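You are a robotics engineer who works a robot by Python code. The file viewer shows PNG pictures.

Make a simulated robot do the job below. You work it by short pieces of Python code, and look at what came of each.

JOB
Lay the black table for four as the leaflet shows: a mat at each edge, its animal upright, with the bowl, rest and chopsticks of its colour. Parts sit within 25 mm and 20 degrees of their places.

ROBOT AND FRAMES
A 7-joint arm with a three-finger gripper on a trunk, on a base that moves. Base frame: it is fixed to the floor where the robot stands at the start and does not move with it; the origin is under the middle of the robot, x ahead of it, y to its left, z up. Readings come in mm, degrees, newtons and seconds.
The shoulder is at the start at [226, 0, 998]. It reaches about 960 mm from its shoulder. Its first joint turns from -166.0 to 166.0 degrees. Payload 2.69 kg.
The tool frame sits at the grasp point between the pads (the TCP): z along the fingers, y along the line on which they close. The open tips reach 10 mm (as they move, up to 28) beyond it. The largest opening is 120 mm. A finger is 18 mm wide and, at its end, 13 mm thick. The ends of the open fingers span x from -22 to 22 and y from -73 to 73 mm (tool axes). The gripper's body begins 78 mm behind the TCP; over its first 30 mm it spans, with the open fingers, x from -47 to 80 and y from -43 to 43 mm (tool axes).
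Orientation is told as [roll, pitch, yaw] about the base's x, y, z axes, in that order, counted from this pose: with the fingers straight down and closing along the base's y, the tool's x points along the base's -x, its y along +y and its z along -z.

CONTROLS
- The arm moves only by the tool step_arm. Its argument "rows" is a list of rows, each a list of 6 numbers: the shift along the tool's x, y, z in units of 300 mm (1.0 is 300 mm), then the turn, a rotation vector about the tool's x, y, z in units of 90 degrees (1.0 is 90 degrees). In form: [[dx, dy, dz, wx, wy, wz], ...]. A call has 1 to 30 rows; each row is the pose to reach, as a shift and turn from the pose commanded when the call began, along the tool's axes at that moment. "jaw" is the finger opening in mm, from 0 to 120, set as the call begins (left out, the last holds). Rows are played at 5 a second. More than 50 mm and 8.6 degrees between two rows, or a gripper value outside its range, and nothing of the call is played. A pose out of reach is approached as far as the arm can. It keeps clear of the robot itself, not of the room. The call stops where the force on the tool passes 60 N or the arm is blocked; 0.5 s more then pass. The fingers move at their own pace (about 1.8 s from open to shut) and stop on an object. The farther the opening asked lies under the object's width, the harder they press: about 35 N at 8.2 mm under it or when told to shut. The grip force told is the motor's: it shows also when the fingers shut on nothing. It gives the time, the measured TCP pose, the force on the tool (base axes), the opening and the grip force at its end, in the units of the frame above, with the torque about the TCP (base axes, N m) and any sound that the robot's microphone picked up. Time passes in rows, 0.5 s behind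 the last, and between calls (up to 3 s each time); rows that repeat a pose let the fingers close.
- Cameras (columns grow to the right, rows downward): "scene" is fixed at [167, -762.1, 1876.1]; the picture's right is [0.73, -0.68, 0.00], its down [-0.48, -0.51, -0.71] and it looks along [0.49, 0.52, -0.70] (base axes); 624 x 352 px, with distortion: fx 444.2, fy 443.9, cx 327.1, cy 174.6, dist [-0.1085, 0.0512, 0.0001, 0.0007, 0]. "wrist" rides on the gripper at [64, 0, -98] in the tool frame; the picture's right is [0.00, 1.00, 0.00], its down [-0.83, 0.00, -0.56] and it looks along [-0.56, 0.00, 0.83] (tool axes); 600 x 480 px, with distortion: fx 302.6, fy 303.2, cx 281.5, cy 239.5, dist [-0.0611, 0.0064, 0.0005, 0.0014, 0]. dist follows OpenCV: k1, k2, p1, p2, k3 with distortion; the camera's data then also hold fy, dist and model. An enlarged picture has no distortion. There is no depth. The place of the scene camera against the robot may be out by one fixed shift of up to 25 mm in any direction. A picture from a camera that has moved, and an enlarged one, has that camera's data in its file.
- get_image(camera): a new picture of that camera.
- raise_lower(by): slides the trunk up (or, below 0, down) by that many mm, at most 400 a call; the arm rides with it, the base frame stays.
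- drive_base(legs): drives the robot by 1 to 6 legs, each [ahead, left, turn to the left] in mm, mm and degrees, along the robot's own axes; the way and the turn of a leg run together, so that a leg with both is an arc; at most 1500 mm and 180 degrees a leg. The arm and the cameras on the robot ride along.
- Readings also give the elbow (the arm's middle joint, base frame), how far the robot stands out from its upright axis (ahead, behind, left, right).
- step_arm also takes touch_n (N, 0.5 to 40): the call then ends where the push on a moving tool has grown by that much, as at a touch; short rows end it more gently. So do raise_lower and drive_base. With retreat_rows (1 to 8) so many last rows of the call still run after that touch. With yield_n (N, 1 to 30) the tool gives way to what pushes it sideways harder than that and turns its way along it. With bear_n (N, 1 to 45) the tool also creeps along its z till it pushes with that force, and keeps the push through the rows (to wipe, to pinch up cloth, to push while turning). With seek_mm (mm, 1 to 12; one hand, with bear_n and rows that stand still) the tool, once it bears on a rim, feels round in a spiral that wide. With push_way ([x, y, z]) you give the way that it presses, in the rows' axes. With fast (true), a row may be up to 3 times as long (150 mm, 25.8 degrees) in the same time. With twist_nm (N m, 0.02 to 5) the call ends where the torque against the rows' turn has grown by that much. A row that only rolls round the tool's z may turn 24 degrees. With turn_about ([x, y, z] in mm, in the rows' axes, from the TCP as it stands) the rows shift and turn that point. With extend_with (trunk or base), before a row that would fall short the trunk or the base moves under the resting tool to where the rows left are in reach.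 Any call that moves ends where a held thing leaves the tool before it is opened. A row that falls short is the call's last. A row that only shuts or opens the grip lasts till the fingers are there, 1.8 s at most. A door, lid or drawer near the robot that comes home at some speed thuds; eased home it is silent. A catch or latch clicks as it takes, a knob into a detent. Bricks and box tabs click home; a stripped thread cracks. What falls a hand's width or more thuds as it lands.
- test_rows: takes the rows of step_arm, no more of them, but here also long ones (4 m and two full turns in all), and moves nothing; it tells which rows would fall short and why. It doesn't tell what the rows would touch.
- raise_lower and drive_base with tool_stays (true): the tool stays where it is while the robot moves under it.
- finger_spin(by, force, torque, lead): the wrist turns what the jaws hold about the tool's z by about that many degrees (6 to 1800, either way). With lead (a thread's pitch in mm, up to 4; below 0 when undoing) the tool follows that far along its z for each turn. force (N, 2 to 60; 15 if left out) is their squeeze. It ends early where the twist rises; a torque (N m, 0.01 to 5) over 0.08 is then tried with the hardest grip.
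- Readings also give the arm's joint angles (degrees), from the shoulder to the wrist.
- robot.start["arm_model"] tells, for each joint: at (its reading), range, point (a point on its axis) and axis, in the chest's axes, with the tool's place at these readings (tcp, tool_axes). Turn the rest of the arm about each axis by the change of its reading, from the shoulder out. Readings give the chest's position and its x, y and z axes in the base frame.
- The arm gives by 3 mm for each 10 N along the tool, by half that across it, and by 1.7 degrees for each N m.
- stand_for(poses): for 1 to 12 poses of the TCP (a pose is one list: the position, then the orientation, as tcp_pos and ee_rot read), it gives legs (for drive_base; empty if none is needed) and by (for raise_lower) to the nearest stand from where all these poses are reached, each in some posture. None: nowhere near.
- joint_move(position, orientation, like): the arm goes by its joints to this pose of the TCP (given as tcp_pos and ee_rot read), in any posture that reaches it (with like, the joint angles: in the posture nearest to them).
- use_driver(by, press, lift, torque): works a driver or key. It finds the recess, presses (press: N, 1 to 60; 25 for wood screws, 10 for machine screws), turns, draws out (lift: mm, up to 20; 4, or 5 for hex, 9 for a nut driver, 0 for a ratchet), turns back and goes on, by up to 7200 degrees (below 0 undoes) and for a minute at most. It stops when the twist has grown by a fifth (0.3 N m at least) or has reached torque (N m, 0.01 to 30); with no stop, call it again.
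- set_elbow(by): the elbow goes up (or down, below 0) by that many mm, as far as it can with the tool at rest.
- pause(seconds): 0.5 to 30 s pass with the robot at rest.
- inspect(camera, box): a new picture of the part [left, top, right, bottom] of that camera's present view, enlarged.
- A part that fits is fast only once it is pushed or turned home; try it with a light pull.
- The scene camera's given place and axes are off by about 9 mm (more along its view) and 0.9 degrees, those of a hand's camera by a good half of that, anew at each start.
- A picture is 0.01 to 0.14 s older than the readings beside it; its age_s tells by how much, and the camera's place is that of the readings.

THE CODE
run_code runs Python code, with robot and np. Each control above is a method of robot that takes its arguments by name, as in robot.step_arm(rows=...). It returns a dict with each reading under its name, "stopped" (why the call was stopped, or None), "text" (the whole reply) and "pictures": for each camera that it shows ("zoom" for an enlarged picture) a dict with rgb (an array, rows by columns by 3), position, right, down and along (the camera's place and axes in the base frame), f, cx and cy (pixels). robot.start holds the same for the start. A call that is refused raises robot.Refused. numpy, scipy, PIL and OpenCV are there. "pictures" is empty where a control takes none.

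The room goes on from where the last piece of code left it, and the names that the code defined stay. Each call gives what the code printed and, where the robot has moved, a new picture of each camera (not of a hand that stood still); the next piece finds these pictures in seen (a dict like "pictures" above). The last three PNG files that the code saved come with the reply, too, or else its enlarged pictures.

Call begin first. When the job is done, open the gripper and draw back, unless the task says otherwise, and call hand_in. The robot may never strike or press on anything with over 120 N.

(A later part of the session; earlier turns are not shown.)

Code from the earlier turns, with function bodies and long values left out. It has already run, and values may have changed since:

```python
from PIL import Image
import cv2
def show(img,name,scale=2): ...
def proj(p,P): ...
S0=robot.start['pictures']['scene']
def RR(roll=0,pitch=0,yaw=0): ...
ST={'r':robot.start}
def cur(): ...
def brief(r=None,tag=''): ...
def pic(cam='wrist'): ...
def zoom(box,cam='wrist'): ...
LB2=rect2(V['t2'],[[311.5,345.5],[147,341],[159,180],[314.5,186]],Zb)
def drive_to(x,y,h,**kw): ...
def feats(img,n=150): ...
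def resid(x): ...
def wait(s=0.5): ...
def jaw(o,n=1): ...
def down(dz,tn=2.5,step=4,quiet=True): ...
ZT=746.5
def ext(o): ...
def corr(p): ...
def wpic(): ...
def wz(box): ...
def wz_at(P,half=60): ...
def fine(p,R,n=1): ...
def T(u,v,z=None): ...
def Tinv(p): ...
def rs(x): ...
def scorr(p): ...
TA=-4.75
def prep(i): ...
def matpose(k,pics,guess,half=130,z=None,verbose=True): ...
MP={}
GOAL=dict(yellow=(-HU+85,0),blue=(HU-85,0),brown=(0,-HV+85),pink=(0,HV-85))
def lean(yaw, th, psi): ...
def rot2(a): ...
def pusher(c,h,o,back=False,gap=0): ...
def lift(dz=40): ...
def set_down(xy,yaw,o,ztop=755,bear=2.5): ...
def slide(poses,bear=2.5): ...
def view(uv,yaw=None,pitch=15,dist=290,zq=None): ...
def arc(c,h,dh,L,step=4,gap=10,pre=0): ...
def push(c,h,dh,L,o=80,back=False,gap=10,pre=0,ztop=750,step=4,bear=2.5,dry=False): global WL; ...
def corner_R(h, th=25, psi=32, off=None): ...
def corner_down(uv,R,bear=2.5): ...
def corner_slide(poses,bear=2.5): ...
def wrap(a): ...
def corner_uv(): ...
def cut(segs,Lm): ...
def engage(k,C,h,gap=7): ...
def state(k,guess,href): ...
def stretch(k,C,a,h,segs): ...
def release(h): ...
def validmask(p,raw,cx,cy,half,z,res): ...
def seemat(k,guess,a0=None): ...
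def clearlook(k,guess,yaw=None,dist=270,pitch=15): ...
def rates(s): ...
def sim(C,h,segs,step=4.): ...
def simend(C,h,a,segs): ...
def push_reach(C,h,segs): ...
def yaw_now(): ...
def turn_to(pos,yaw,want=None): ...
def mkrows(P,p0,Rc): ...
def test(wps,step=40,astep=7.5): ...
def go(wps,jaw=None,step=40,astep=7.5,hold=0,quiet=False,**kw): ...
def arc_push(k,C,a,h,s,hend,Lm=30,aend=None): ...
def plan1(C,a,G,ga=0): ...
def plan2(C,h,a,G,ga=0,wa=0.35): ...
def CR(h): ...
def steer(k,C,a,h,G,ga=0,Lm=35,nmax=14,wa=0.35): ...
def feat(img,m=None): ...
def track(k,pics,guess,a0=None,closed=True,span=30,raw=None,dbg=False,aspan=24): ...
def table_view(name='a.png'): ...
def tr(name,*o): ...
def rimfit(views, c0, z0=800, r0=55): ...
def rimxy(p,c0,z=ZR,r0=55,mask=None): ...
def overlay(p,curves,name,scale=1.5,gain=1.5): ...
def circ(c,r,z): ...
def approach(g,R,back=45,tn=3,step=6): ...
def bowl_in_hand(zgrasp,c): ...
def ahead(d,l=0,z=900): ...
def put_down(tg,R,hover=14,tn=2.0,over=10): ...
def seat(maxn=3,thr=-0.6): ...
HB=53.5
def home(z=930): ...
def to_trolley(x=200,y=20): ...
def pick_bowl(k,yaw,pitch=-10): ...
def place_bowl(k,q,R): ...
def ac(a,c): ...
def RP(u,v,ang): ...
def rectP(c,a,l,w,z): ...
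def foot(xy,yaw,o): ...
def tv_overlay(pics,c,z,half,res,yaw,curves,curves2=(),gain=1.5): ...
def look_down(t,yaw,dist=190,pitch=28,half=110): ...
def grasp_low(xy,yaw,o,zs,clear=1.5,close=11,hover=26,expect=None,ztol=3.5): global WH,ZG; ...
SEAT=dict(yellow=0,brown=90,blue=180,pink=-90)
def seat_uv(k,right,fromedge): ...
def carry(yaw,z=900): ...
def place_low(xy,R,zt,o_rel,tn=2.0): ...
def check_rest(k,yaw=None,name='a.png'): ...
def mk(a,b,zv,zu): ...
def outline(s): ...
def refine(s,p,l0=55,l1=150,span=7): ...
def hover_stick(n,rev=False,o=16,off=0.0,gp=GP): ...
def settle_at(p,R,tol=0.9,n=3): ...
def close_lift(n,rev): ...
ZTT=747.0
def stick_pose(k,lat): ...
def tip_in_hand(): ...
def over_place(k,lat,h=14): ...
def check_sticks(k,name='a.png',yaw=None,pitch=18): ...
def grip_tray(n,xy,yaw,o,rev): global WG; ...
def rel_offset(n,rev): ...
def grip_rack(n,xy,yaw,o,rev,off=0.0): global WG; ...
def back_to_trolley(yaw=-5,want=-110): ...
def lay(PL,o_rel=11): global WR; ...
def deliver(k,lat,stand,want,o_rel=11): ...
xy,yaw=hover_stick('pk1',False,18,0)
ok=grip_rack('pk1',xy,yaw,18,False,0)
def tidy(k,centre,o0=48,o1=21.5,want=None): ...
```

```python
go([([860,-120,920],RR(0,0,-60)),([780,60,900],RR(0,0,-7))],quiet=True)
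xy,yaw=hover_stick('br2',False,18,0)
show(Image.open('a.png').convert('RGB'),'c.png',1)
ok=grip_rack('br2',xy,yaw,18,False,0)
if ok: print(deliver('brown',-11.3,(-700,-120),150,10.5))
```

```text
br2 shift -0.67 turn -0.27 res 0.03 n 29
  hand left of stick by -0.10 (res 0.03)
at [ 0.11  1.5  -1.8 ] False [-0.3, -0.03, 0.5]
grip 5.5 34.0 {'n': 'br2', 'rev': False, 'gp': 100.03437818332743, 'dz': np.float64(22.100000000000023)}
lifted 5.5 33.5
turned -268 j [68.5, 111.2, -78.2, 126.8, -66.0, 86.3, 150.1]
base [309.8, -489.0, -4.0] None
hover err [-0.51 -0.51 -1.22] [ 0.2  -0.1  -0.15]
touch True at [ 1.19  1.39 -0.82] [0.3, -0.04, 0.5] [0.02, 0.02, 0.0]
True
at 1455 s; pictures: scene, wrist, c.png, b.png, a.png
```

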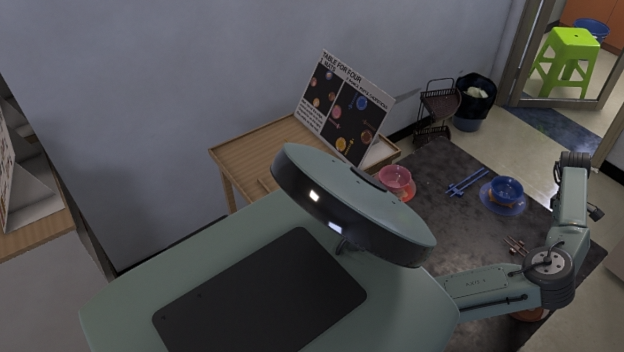

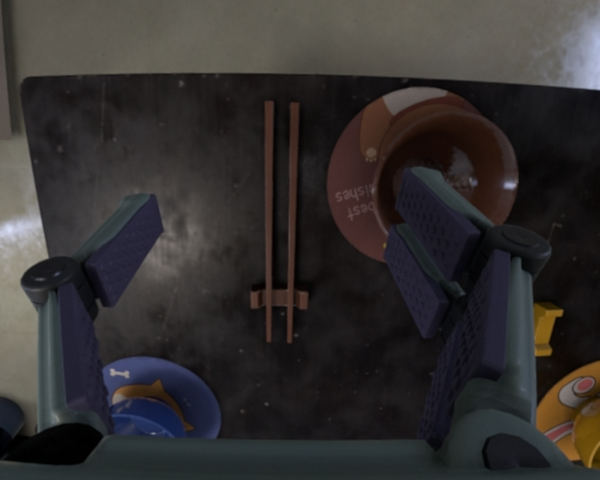

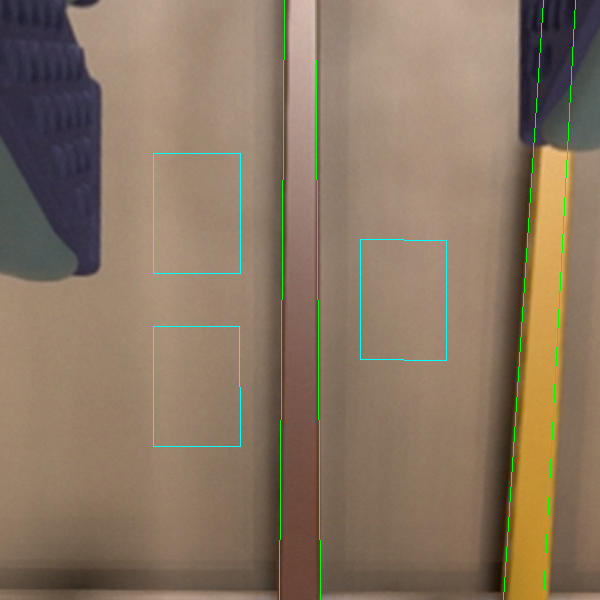

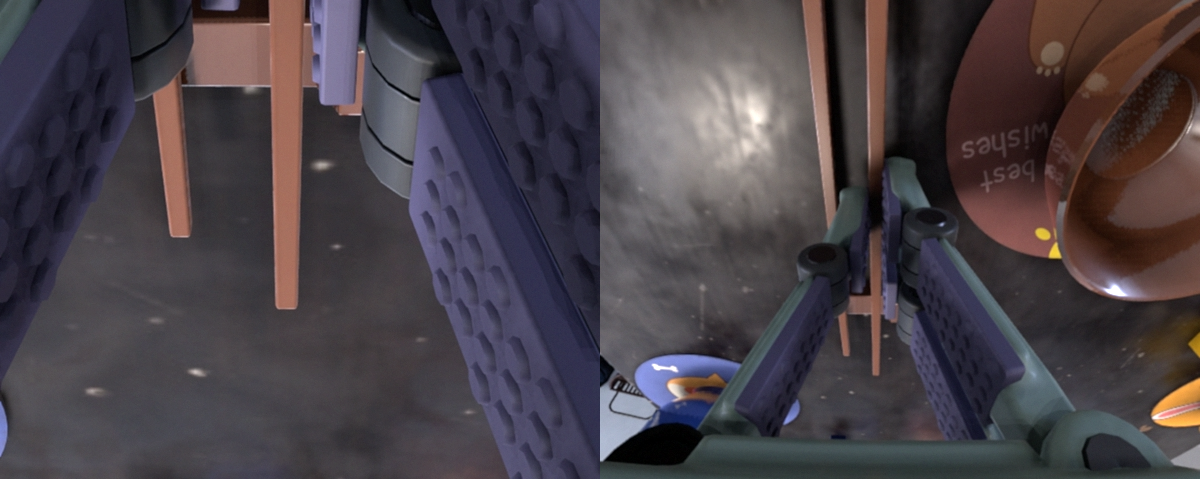

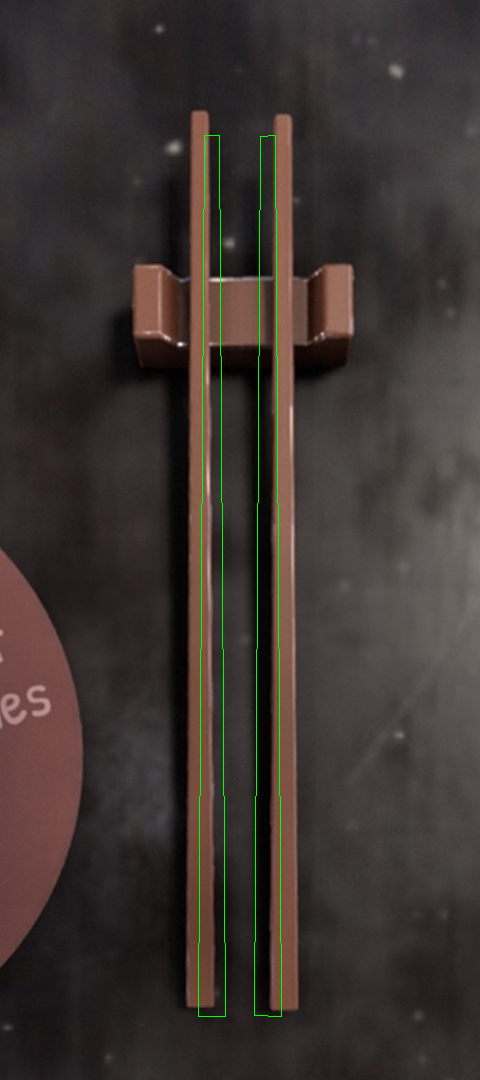

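```python
back_to_trolley()
xy,yaw=hover_stick('ye1',False,14,1.6)
show(Image.open('a.png').convert('RGB'),'c.png',1)
ok=grip_rack('ye1',xy,yaw,14,False,1.6)
if ok: print(deliver('yellow',10.8,(-860,-110),-110))
```

```text
turned 270 j [66.7, 103.2, -69.3, 126.1, -66.9, 98.0, -115.2]
base [209.7, 32.5, -4.3] None
ye1 shift 0.14 turn -0.41 res 0.03 n 29
  hand left of stick by 0.93 (res 0.03)
  hand left of stick by 1.27 (res 0.02)
at [ 1.24 -0.45  1.6 ] False [0.17, -0.25, -0.19]
grip 5.7 33.6 {'n': 'ye1', 'rev': False, 'gp': 101.3028636168831, 'dz': np.float64(25.399999999999977)}
lifted 5.7 33.6
turned 5 j [65.0, 100.6, -73.7, 125.9, -71.4, 96.5, -115.7]
base [153.0, -481.7, -3.7] None
hover err [-0.46  0.54  0.3 ] [-0.1   0.2  -0.05]
touch True at [-0.86 -0.46 -1.4 ] [0.01, 0.01, 0.11] [0.0, 0.01, -0.03]
True
at 1511 s; pictures: scene, wrist, c.png, b.png, a.png
```

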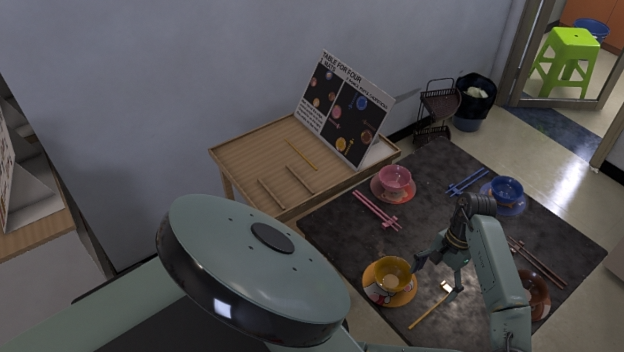

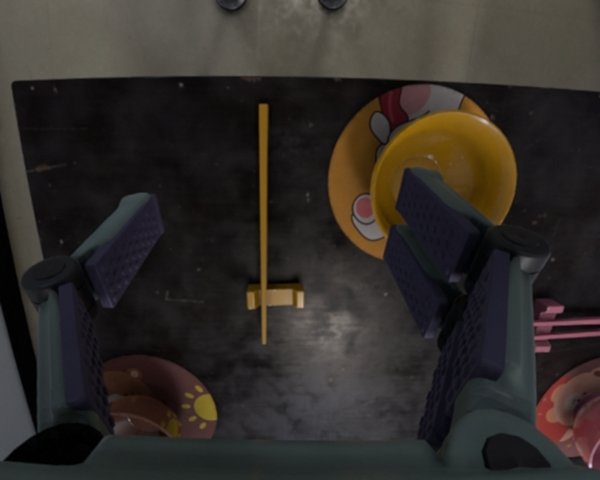

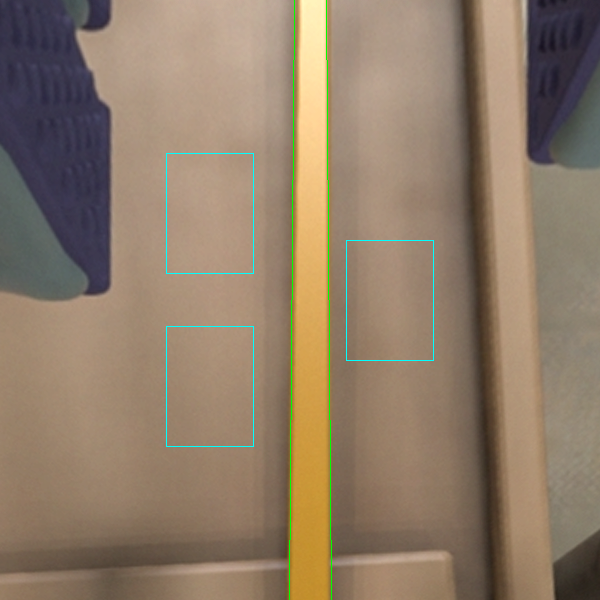

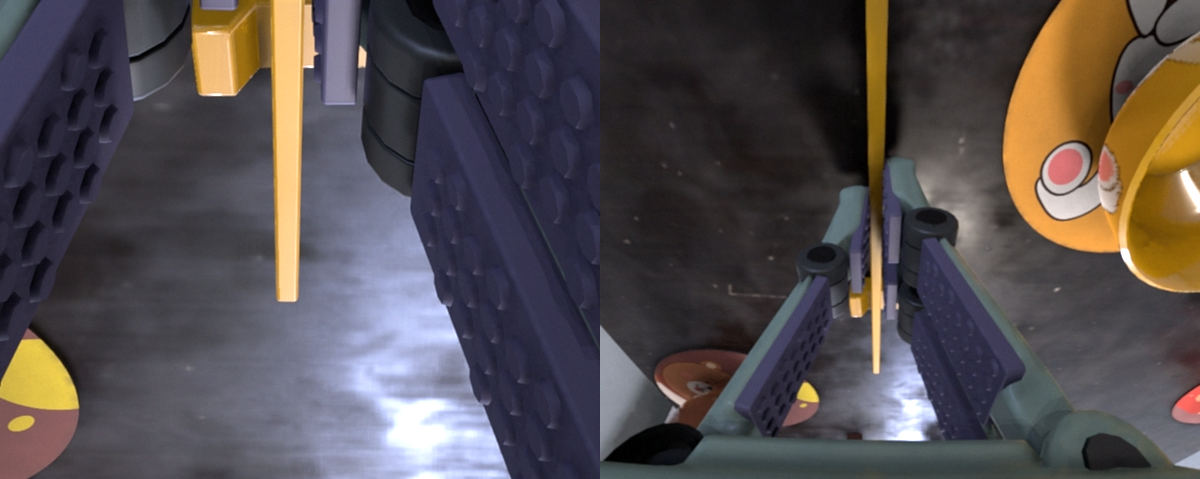

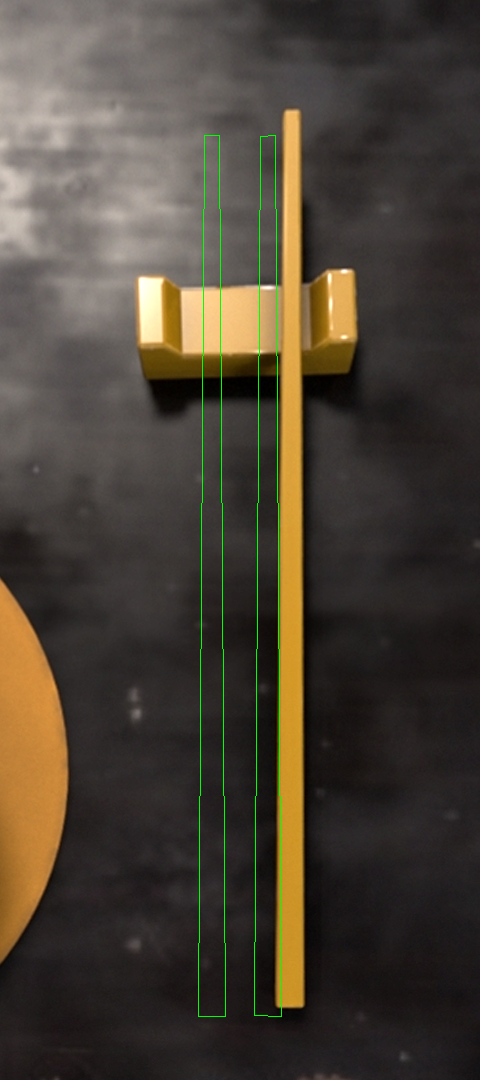

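```python
p,R=cur();go([([p[0],p[1],930],RR(0,0,yaw_now()))],quiet=True)
turn_to(ahead(580,0,930),110,want=120);to_trolley()
turn_to([880,190,900],83,want=140)
xy,yaw=hover_stick('ye2',False,18)
show(Image.open('a.png').convert('RGB'),'c.png',1)
ok=grip_tray('ye2',xy,yaw,18,False)
if ok: print(deliver('yellow',-11.0,(-860,-110),-110,10.5))
```

```text
turned -245 j [69.2, 110.0, -72.4, 126.2, -63.6, 91.5, 127.0]
base [200.1, 32.4, -4.6] None
turned -26 j [27.8, 113.5, -89.6, 102.1, -66.6, 85.6, 166.1]
ye2 shift 3.08 turn -0.15 res 0.05 n 29
hover err [-0.11  0.84 -0.14] at [1.39 0.94 0.56] True [0.05, 0.17, 0.06]
grip 6.2 33.8 {'n': 'ye2', 'rev': False, 'gp': 101.09952329023048, 'dz': np.float64(27.239999999999895)}
lifted 6.2 34.0
turned 272 j [64.8, 100.7, -73.1, 126.4, -71.5, 97.1, -115.4]
base [157.2, -475.1, -4.1] None
hover err [ 0.76  0.69 -0.32] [-0.3   0.2  -0.25]
touch True at [-1.04 -0.21  1.88] [0.14, -0.35, 0.56] [0.0, -0.05, 0.02]
True
at 1582 s; pictures: scene, wrist, c.png, b.png, a.png
```

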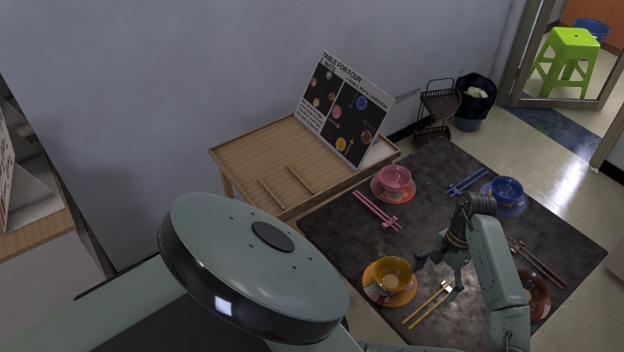

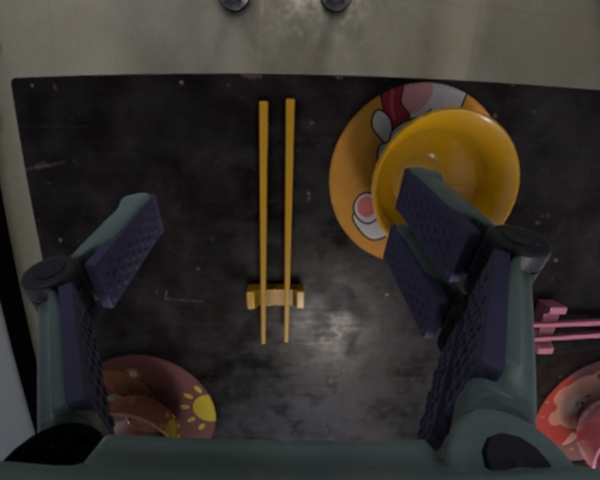

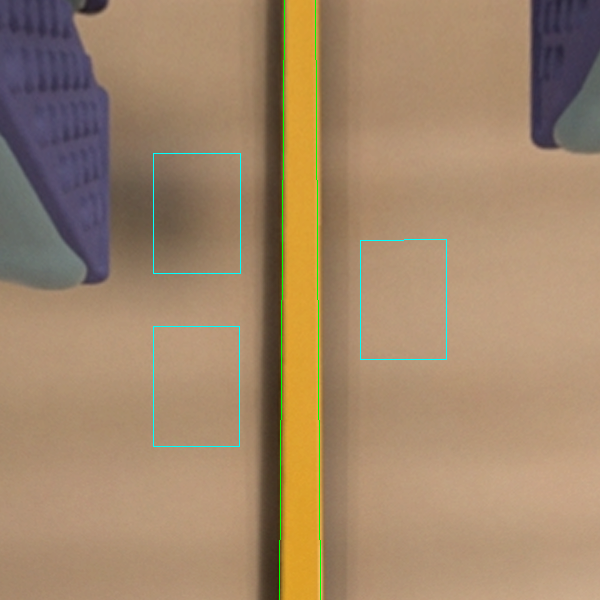

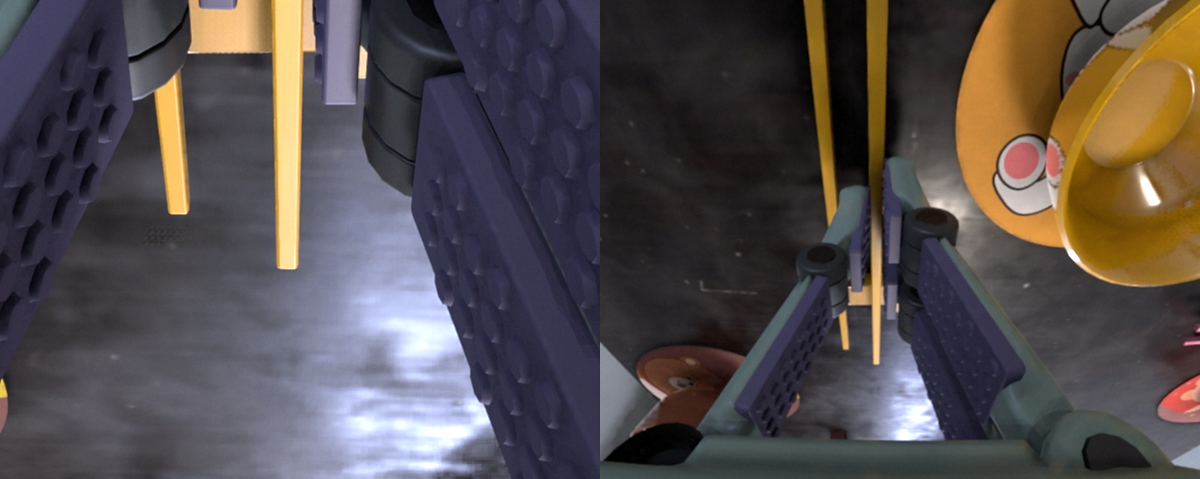

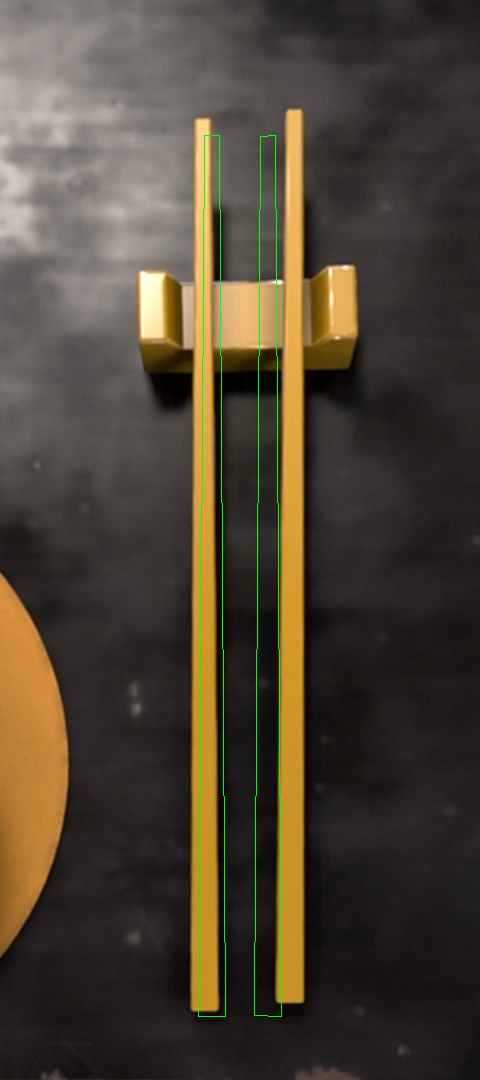

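```python
ims=[]
def keep(): ims.append(np.array(Image.open('a.png').convert('RGB')))
if tidy('yellow',1.2,want=60):
    check_sticks('yellow');keep()
    p,R=cur();go([([p[0],p[1],930],RR(0,0,yaw_now()))],quiet=True)
    turn_to(ahead(600,0,930),-95,want=-30);drive_to(*T(-700,-110),TA);wait(1)
    if tidy('brown',0.3,want=-50):
        check_sticks('brown');keep()
        go([(T(-80,-80,930),RR(0,0,-60))],quiet=True);drive_to(*T(-686,60),TA);wait(1)
        turn_to(T(100,100,920),-5,want=-120)
        if tidy('blue',0.5,want=-130):
            check_sticks('blue',pitch=5);keep()
show(np.hstack(ims),'a.png',1)
```

```text
turned -180 j [65.2, 107.8, -78.5, 120.2, -68.9, 90.6, 57.7]
err [-0.2   0.56  0.  ]
21.6 0.1
turned 90 j [64.8, 104.3, -71.0, 122.2, -67.7, 97.5, -27.9]
base [309.4, -476.6, -4.1] None
turned 0 j [49.0, 100.3, -83.9, 71.0, -81.7, 99.2, -66.1]
err [-0.34  1.27  2.5 ]
20.9 0.0
base [341.3, -311.6, -4.0] None
turned 55 j [39.8, 101.9, -80.7, 83.1, -79.0, 100.8, -133.8]
turned 0 j [10.6, 100.5, -88.1, 30.1, -86.0, 100.1, -159.6]
err [ 0.28 -1.53 -1.9 ]
21.2 0.0
at 1665 s; pictures: scene, wrist, a.png
```

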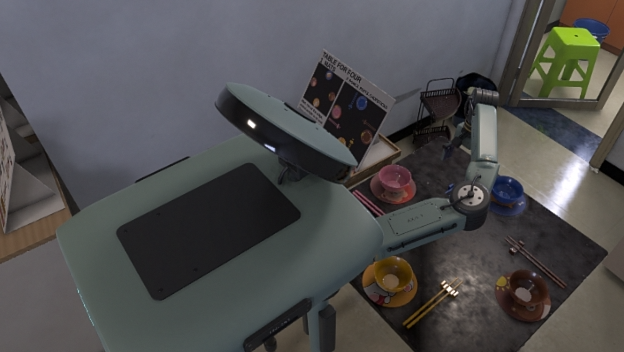

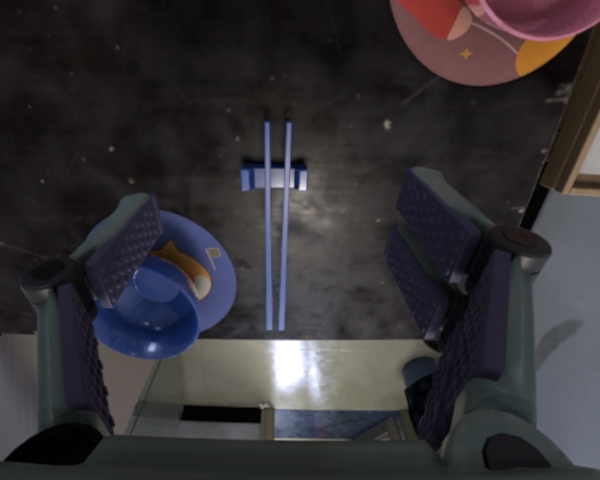

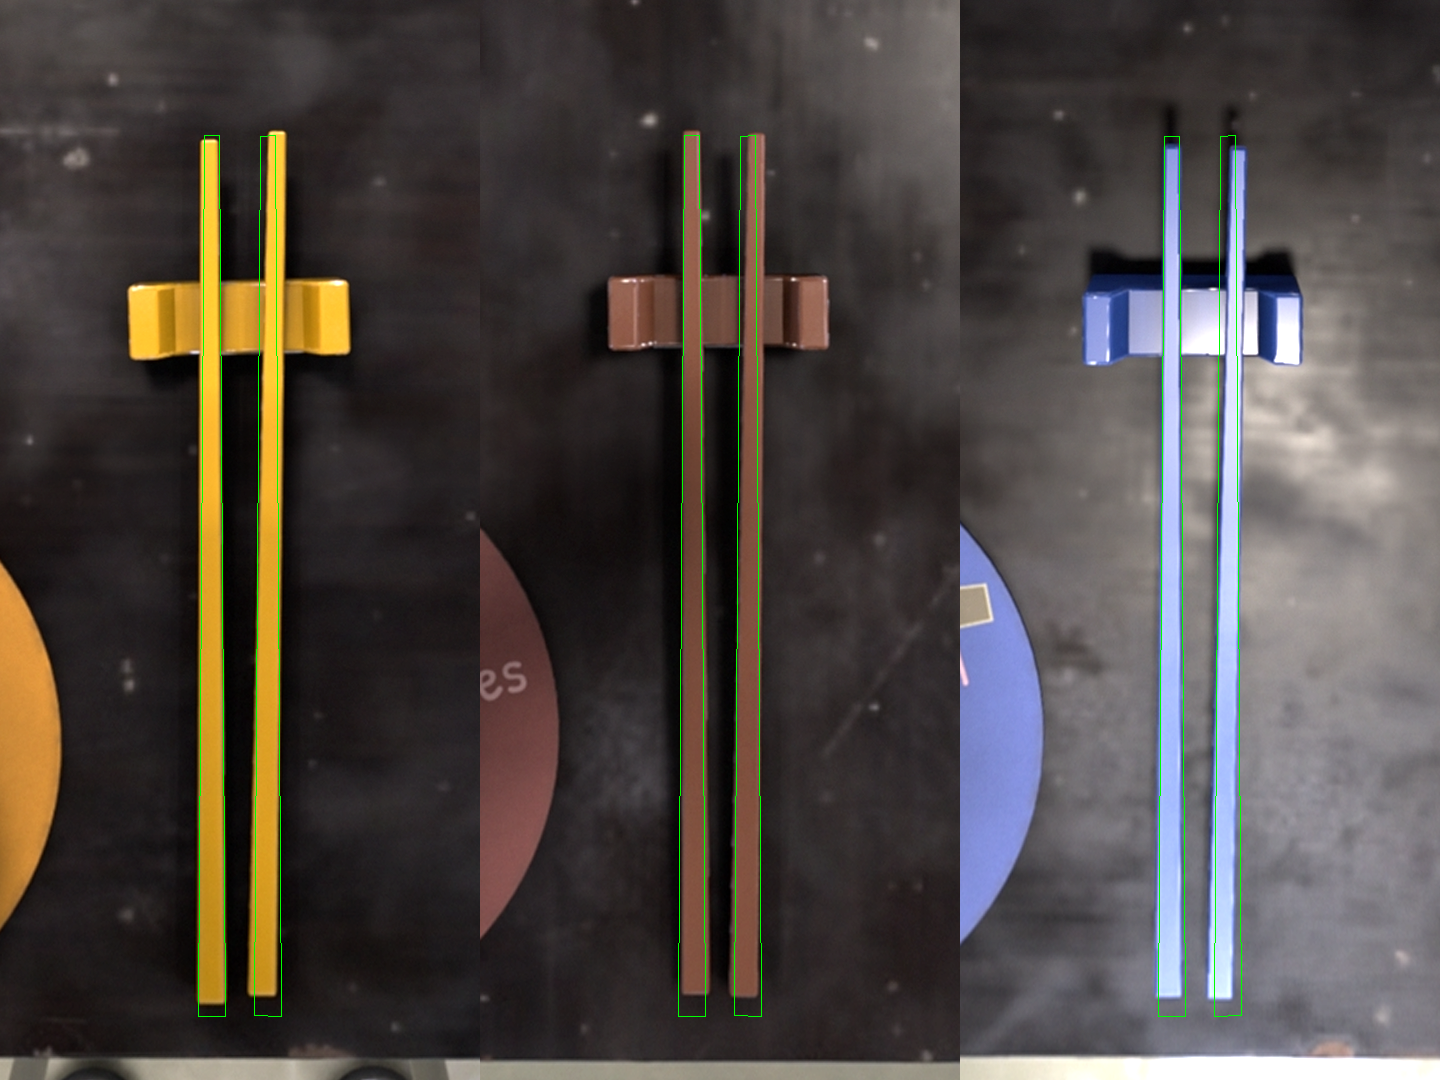

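```python
go([(T(50,60,980),RR(0,0,-5))],jaw=120,quiet=True)
turn_to(ahead(560,120,980),-5)
drive_to(20,-10,0);wait(1)
go([(ahead(450,230,970),RR(0,0,0))],quiet=True);wait(1.5);brief()
Zt,img,tI=table_view('a.png')
for k in GOAL:
    c=T(*GOAL[k]);best=min((rimxy(z,c,ZT+1.3+HB,54.5) for z in Zt if (lambda u:60<u[0]<z['rgb'].shape[1]-60 and 50<u[1]<z['rgb'].shape[0]-50)(proj(z,np.r_[c,800])[0])),key=lambda x:x[1],default=None)
    print(k,'goal',GOAL[k],'mat',MP[k][0],'%.1f'%MP[k][1],'bowl',None if best is None else Tinv(best[0][:2]))
L=cv2.resize((LB2[37:1242,41:1243]*1.8).clip(0,255).astype(np.uint8),(760,760),interpolation=cv2.INTER_AREA)
show(np.hstack([cv2.resize(img[38:1047,36:1049],(760,760),interpolation=cv2.INTER_AREA),L]),'a.png',1)
S1=pic('scene');show(np.vstack([S0['rgb'],S1['rgb']]),'b.png',1.7)
z=zoom([340,150,600,345],'scene');show((z['rgb']*1.3).clip(0,255),'c.png',2)
```

```text
turned 0 j [47.5, 111.8, -66.1, 121.4, -59.2, 97.6, -98.5]
base [21.6, -2.1, 0.4] None
 t 1675.1 tcp [468.7, 231.0, 970.4] rot [-0.1, 0.0, 0.1] F [-0.4, 0.8, 0.0] open 120.0 ff 0.1 stop None
yellow goal (-266.5, 0) mat [-268.93    2.81] 4.4 bowl [-264.47    3.56]
blue goal (266.5, 0) mat [264.68   0.78] -7.9 bowl [265.84   0.73]
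brown goal (0, -269.5) mat [   0.23 -268.46] 2.3 bowl [  -0.45 -266.68]
pink goal (0, 269.5) mat [  2.18 270.69] 4.5 bowl [  3.49 270.81]
at 1675 s; pictures: scene, wrist, a.png, b.png, c.png
```

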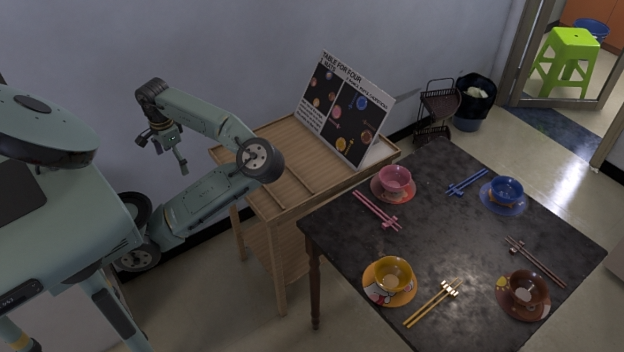

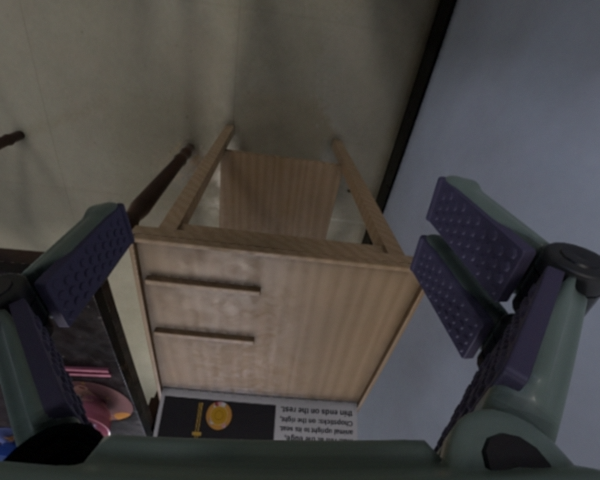

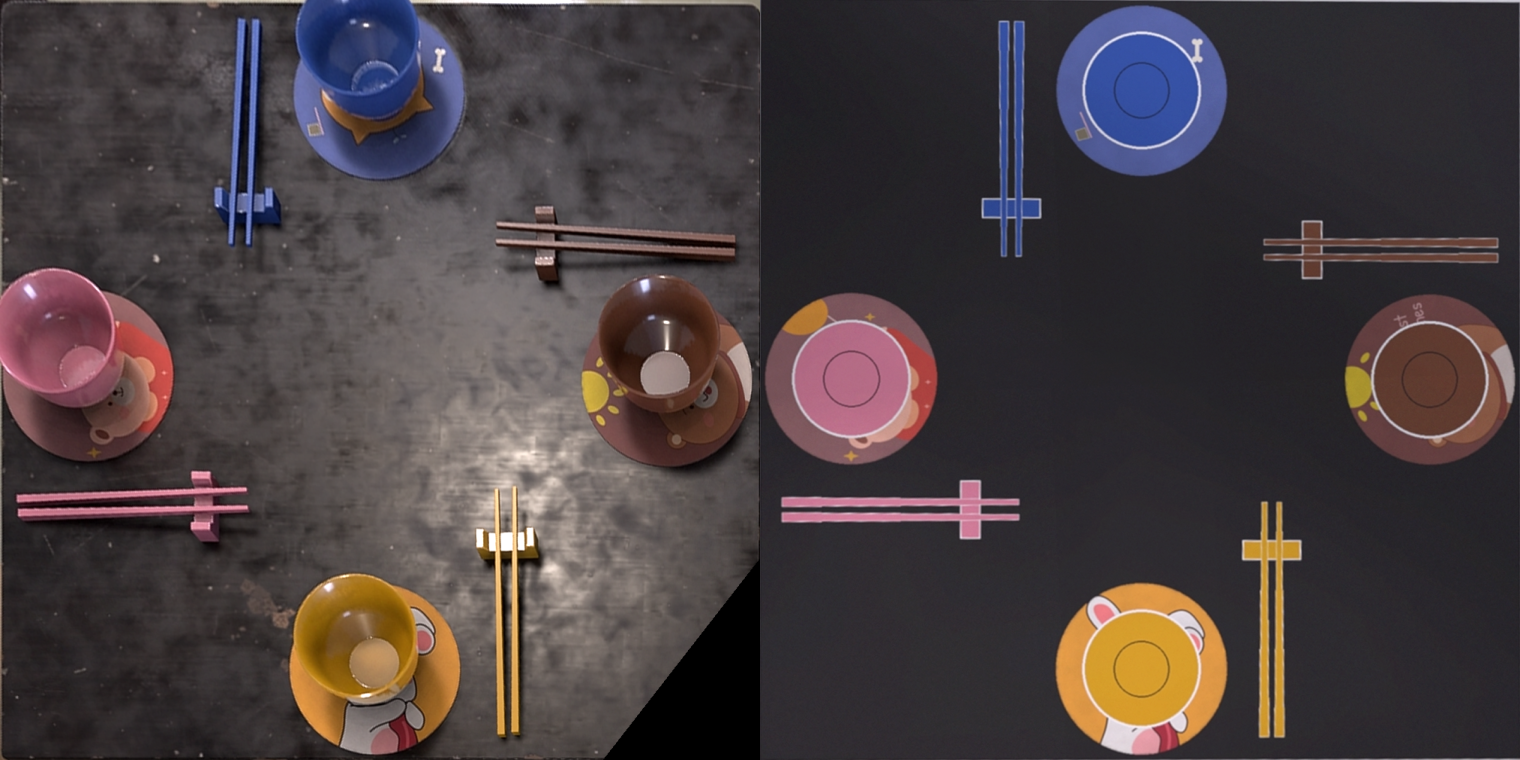

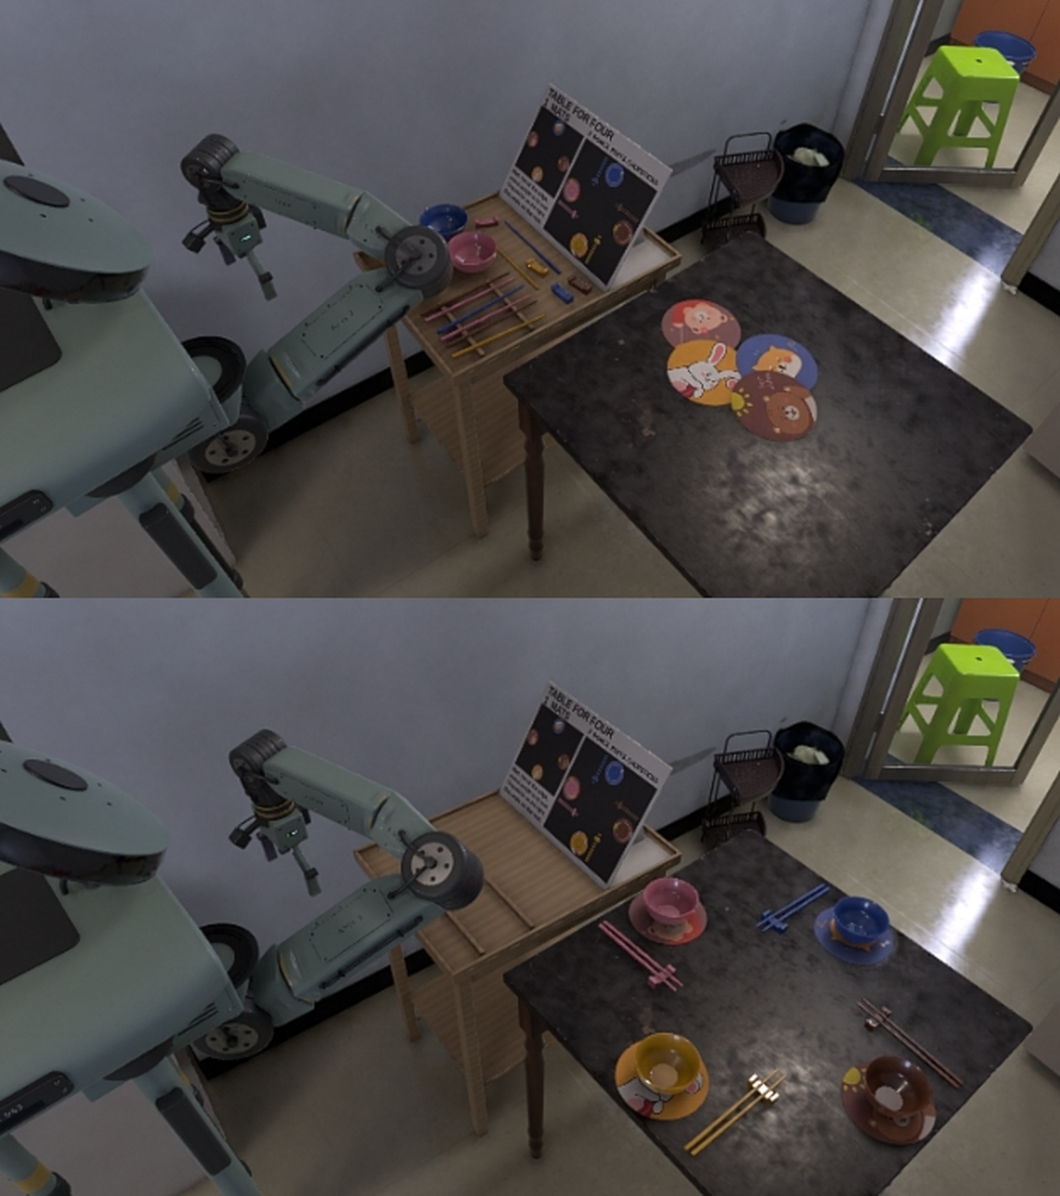

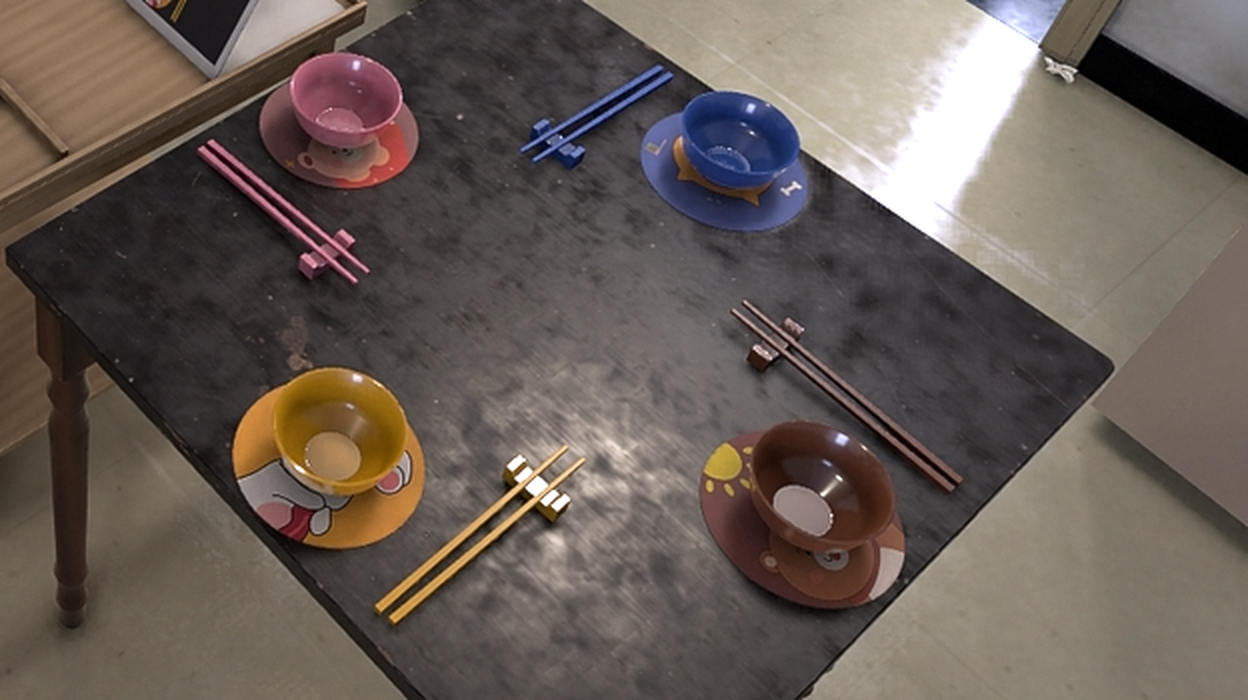

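Request:
hand_in()

```text
Handed in.
```

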